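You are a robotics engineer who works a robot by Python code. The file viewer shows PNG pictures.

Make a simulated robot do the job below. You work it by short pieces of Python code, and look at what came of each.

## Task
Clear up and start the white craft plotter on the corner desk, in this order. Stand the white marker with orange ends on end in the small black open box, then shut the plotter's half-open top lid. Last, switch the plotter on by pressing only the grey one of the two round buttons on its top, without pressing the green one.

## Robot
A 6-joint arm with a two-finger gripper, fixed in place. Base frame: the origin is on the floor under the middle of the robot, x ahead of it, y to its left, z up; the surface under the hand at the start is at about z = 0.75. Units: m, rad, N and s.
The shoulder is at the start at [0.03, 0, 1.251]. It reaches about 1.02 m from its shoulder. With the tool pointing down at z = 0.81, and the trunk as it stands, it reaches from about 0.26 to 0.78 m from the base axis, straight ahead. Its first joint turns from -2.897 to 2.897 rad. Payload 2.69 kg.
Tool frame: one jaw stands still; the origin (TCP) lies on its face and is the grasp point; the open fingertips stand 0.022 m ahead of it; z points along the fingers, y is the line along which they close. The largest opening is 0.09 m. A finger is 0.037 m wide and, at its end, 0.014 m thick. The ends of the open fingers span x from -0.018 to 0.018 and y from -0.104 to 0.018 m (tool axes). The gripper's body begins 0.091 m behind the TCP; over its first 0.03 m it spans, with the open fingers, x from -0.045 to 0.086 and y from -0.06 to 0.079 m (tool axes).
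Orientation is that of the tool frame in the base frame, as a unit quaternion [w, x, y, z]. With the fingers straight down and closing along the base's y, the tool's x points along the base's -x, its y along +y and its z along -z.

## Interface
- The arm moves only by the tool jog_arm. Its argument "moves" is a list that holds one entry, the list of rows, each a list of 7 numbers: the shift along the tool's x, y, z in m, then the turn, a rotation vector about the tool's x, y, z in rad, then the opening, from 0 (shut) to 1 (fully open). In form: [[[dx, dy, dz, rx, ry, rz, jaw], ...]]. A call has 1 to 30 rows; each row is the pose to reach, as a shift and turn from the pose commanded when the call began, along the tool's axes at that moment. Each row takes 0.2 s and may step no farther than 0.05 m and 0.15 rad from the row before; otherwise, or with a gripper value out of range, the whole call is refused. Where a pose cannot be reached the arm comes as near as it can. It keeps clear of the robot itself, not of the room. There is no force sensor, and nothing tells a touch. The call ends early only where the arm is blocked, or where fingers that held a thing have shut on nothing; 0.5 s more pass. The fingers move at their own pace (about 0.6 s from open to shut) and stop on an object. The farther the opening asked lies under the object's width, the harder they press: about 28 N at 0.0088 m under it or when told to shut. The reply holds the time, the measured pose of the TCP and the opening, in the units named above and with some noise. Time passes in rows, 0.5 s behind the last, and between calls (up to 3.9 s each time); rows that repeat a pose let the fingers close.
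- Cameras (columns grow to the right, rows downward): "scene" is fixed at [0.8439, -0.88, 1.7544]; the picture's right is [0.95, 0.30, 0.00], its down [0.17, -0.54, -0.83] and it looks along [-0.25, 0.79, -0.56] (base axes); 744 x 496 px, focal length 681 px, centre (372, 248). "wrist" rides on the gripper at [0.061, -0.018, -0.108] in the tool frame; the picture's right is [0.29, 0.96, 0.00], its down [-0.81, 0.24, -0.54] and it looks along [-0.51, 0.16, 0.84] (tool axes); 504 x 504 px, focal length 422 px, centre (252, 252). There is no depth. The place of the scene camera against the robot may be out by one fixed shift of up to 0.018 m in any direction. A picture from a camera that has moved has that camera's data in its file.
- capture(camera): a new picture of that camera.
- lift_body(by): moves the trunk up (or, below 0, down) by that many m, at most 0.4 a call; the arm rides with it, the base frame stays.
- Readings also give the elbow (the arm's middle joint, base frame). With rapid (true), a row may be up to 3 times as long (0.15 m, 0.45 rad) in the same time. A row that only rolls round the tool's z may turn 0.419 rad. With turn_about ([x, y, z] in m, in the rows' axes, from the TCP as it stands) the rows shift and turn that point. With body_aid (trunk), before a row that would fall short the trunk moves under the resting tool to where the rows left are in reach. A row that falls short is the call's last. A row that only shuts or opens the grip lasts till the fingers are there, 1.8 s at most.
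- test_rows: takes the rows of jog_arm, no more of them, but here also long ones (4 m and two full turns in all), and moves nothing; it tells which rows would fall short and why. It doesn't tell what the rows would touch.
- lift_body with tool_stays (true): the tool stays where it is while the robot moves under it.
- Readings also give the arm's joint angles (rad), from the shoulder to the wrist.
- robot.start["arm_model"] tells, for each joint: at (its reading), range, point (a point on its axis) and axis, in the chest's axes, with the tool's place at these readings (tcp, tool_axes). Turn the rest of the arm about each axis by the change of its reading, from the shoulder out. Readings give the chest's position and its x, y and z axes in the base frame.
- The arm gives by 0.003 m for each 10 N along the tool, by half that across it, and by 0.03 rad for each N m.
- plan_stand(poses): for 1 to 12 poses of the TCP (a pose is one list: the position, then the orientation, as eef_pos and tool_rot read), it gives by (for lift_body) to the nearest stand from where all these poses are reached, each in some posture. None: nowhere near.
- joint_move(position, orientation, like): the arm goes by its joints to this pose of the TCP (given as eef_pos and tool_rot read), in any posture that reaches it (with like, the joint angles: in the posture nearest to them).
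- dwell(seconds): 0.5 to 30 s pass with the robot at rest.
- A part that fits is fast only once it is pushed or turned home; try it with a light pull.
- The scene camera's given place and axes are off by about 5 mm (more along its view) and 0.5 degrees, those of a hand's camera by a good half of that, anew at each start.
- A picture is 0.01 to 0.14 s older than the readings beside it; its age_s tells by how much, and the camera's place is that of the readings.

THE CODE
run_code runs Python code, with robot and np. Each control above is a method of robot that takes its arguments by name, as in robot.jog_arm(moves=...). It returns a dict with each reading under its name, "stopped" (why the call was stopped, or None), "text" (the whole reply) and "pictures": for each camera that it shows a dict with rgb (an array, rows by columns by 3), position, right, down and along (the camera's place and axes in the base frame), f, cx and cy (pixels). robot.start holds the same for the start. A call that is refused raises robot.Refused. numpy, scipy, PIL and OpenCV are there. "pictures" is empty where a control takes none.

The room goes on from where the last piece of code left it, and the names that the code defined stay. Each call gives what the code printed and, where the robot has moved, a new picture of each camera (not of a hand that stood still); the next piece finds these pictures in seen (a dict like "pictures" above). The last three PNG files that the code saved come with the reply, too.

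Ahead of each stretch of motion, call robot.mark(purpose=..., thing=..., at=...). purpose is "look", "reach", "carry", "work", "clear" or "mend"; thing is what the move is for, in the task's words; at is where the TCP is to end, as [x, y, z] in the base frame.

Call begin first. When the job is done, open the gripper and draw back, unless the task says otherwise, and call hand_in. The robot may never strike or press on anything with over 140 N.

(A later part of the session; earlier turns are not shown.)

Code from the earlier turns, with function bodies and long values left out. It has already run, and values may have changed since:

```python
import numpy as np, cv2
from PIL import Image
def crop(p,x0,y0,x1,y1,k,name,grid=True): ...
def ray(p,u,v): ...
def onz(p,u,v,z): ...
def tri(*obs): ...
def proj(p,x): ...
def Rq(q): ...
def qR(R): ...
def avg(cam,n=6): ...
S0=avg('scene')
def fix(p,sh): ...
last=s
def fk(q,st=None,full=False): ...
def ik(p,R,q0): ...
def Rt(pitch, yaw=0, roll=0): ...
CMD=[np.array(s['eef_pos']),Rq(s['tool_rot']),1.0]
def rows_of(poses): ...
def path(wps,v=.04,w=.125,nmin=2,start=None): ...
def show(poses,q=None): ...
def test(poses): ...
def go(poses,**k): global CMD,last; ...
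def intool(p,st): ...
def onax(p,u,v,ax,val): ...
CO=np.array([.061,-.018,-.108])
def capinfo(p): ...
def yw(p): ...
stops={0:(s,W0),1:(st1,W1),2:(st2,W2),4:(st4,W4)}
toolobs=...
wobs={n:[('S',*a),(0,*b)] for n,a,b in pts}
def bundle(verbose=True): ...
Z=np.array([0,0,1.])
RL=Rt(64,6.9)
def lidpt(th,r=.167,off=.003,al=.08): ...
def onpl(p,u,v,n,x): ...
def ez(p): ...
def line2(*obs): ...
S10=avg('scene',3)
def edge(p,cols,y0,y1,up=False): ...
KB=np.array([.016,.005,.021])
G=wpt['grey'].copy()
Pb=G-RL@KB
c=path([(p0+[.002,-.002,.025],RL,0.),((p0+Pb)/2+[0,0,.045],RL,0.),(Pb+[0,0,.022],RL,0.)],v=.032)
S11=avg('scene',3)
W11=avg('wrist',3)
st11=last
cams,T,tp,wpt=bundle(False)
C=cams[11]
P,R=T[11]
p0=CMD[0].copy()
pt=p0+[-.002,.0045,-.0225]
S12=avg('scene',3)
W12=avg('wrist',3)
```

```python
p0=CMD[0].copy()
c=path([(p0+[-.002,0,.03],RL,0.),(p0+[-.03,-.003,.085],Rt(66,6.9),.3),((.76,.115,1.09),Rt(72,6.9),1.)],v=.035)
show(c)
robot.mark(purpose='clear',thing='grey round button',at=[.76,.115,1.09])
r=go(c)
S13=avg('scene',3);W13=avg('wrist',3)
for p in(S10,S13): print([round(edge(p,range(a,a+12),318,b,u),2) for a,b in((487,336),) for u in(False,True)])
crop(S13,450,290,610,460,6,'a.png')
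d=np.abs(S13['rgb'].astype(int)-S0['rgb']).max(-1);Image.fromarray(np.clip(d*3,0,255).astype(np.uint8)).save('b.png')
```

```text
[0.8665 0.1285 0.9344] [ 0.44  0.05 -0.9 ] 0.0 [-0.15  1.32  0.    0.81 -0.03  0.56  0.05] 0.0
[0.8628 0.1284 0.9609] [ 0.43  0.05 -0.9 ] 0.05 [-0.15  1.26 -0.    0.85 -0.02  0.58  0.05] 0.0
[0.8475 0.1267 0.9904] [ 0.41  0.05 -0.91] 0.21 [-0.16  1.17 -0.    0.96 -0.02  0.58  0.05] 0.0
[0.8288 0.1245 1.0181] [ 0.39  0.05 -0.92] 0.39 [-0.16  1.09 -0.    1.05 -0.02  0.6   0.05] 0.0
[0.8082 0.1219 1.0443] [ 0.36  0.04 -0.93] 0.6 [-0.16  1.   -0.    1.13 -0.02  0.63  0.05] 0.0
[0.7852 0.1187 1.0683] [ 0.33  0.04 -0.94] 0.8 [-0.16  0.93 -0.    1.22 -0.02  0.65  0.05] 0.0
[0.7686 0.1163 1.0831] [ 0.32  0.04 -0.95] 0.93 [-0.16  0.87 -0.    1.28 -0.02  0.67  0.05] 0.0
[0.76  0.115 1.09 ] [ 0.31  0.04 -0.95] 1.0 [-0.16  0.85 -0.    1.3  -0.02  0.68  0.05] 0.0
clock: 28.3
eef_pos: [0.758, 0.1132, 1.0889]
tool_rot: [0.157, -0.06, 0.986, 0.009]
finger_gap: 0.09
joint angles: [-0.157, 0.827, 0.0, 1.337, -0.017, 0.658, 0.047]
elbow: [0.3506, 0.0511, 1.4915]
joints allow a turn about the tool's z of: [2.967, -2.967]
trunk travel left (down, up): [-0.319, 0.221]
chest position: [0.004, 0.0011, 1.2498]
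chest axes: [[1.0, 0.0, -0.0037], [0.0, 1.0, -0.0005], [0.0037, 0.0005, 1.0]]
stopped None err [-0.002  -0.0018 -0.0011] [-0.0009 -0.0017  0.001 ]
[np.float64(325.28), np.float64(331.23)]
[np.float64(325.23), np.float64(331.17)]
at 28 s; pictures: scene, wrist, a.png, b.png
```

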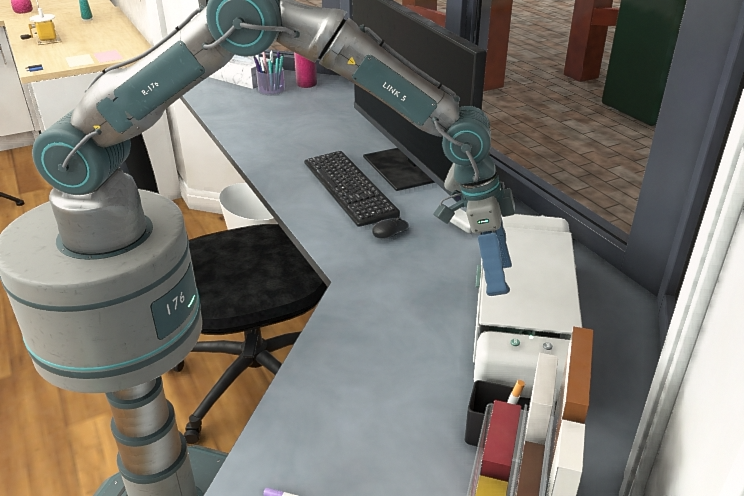

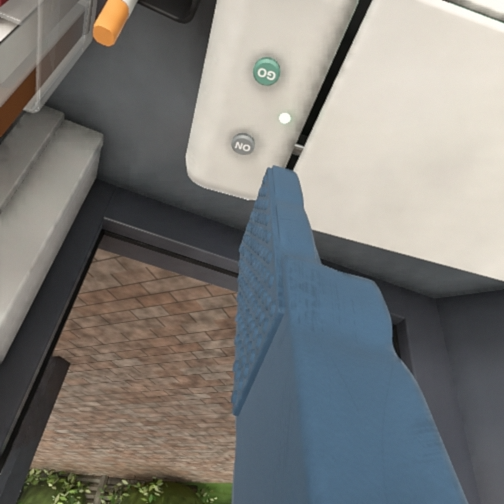

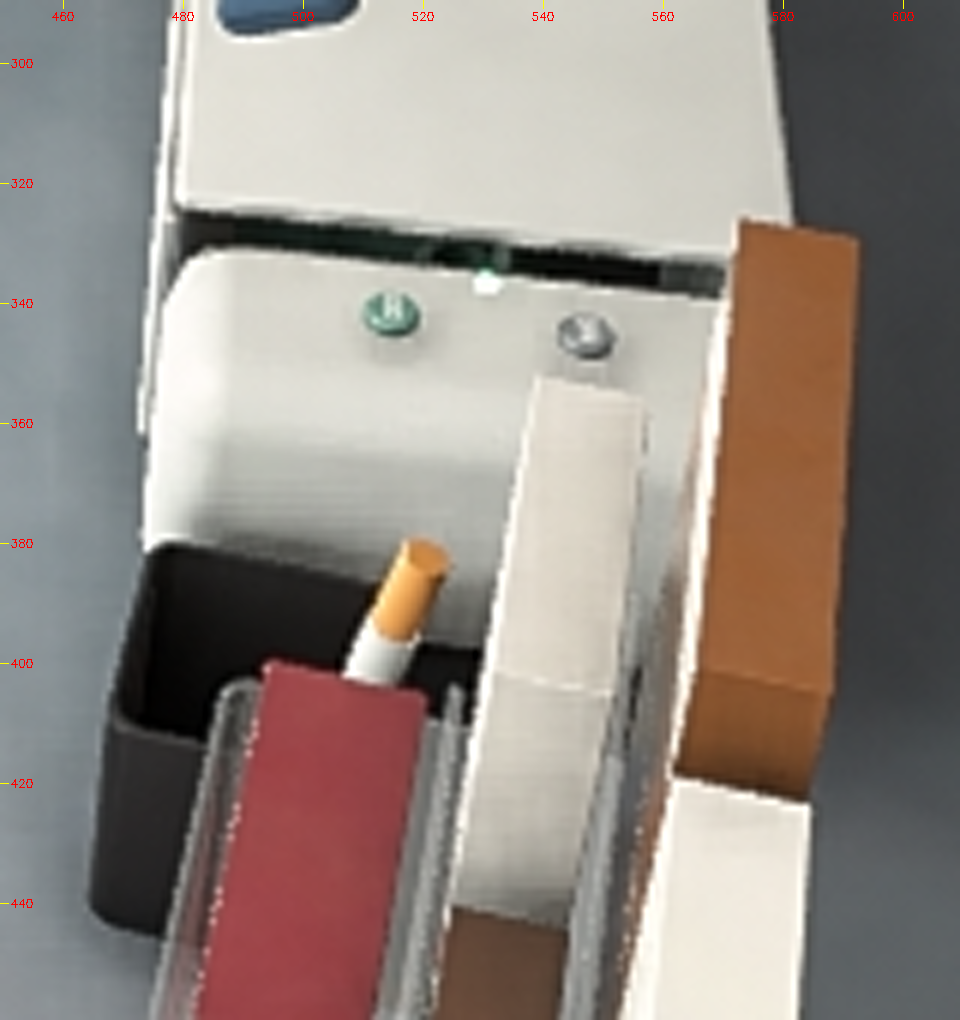

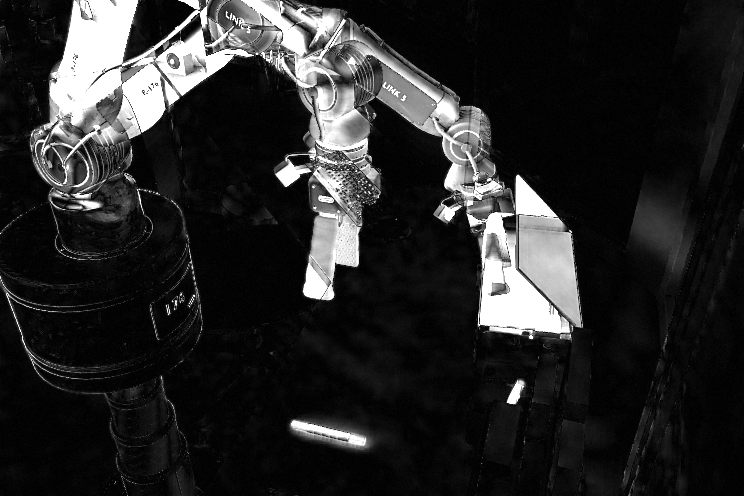

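Request:
hand_in()

```text
Handed in.
```

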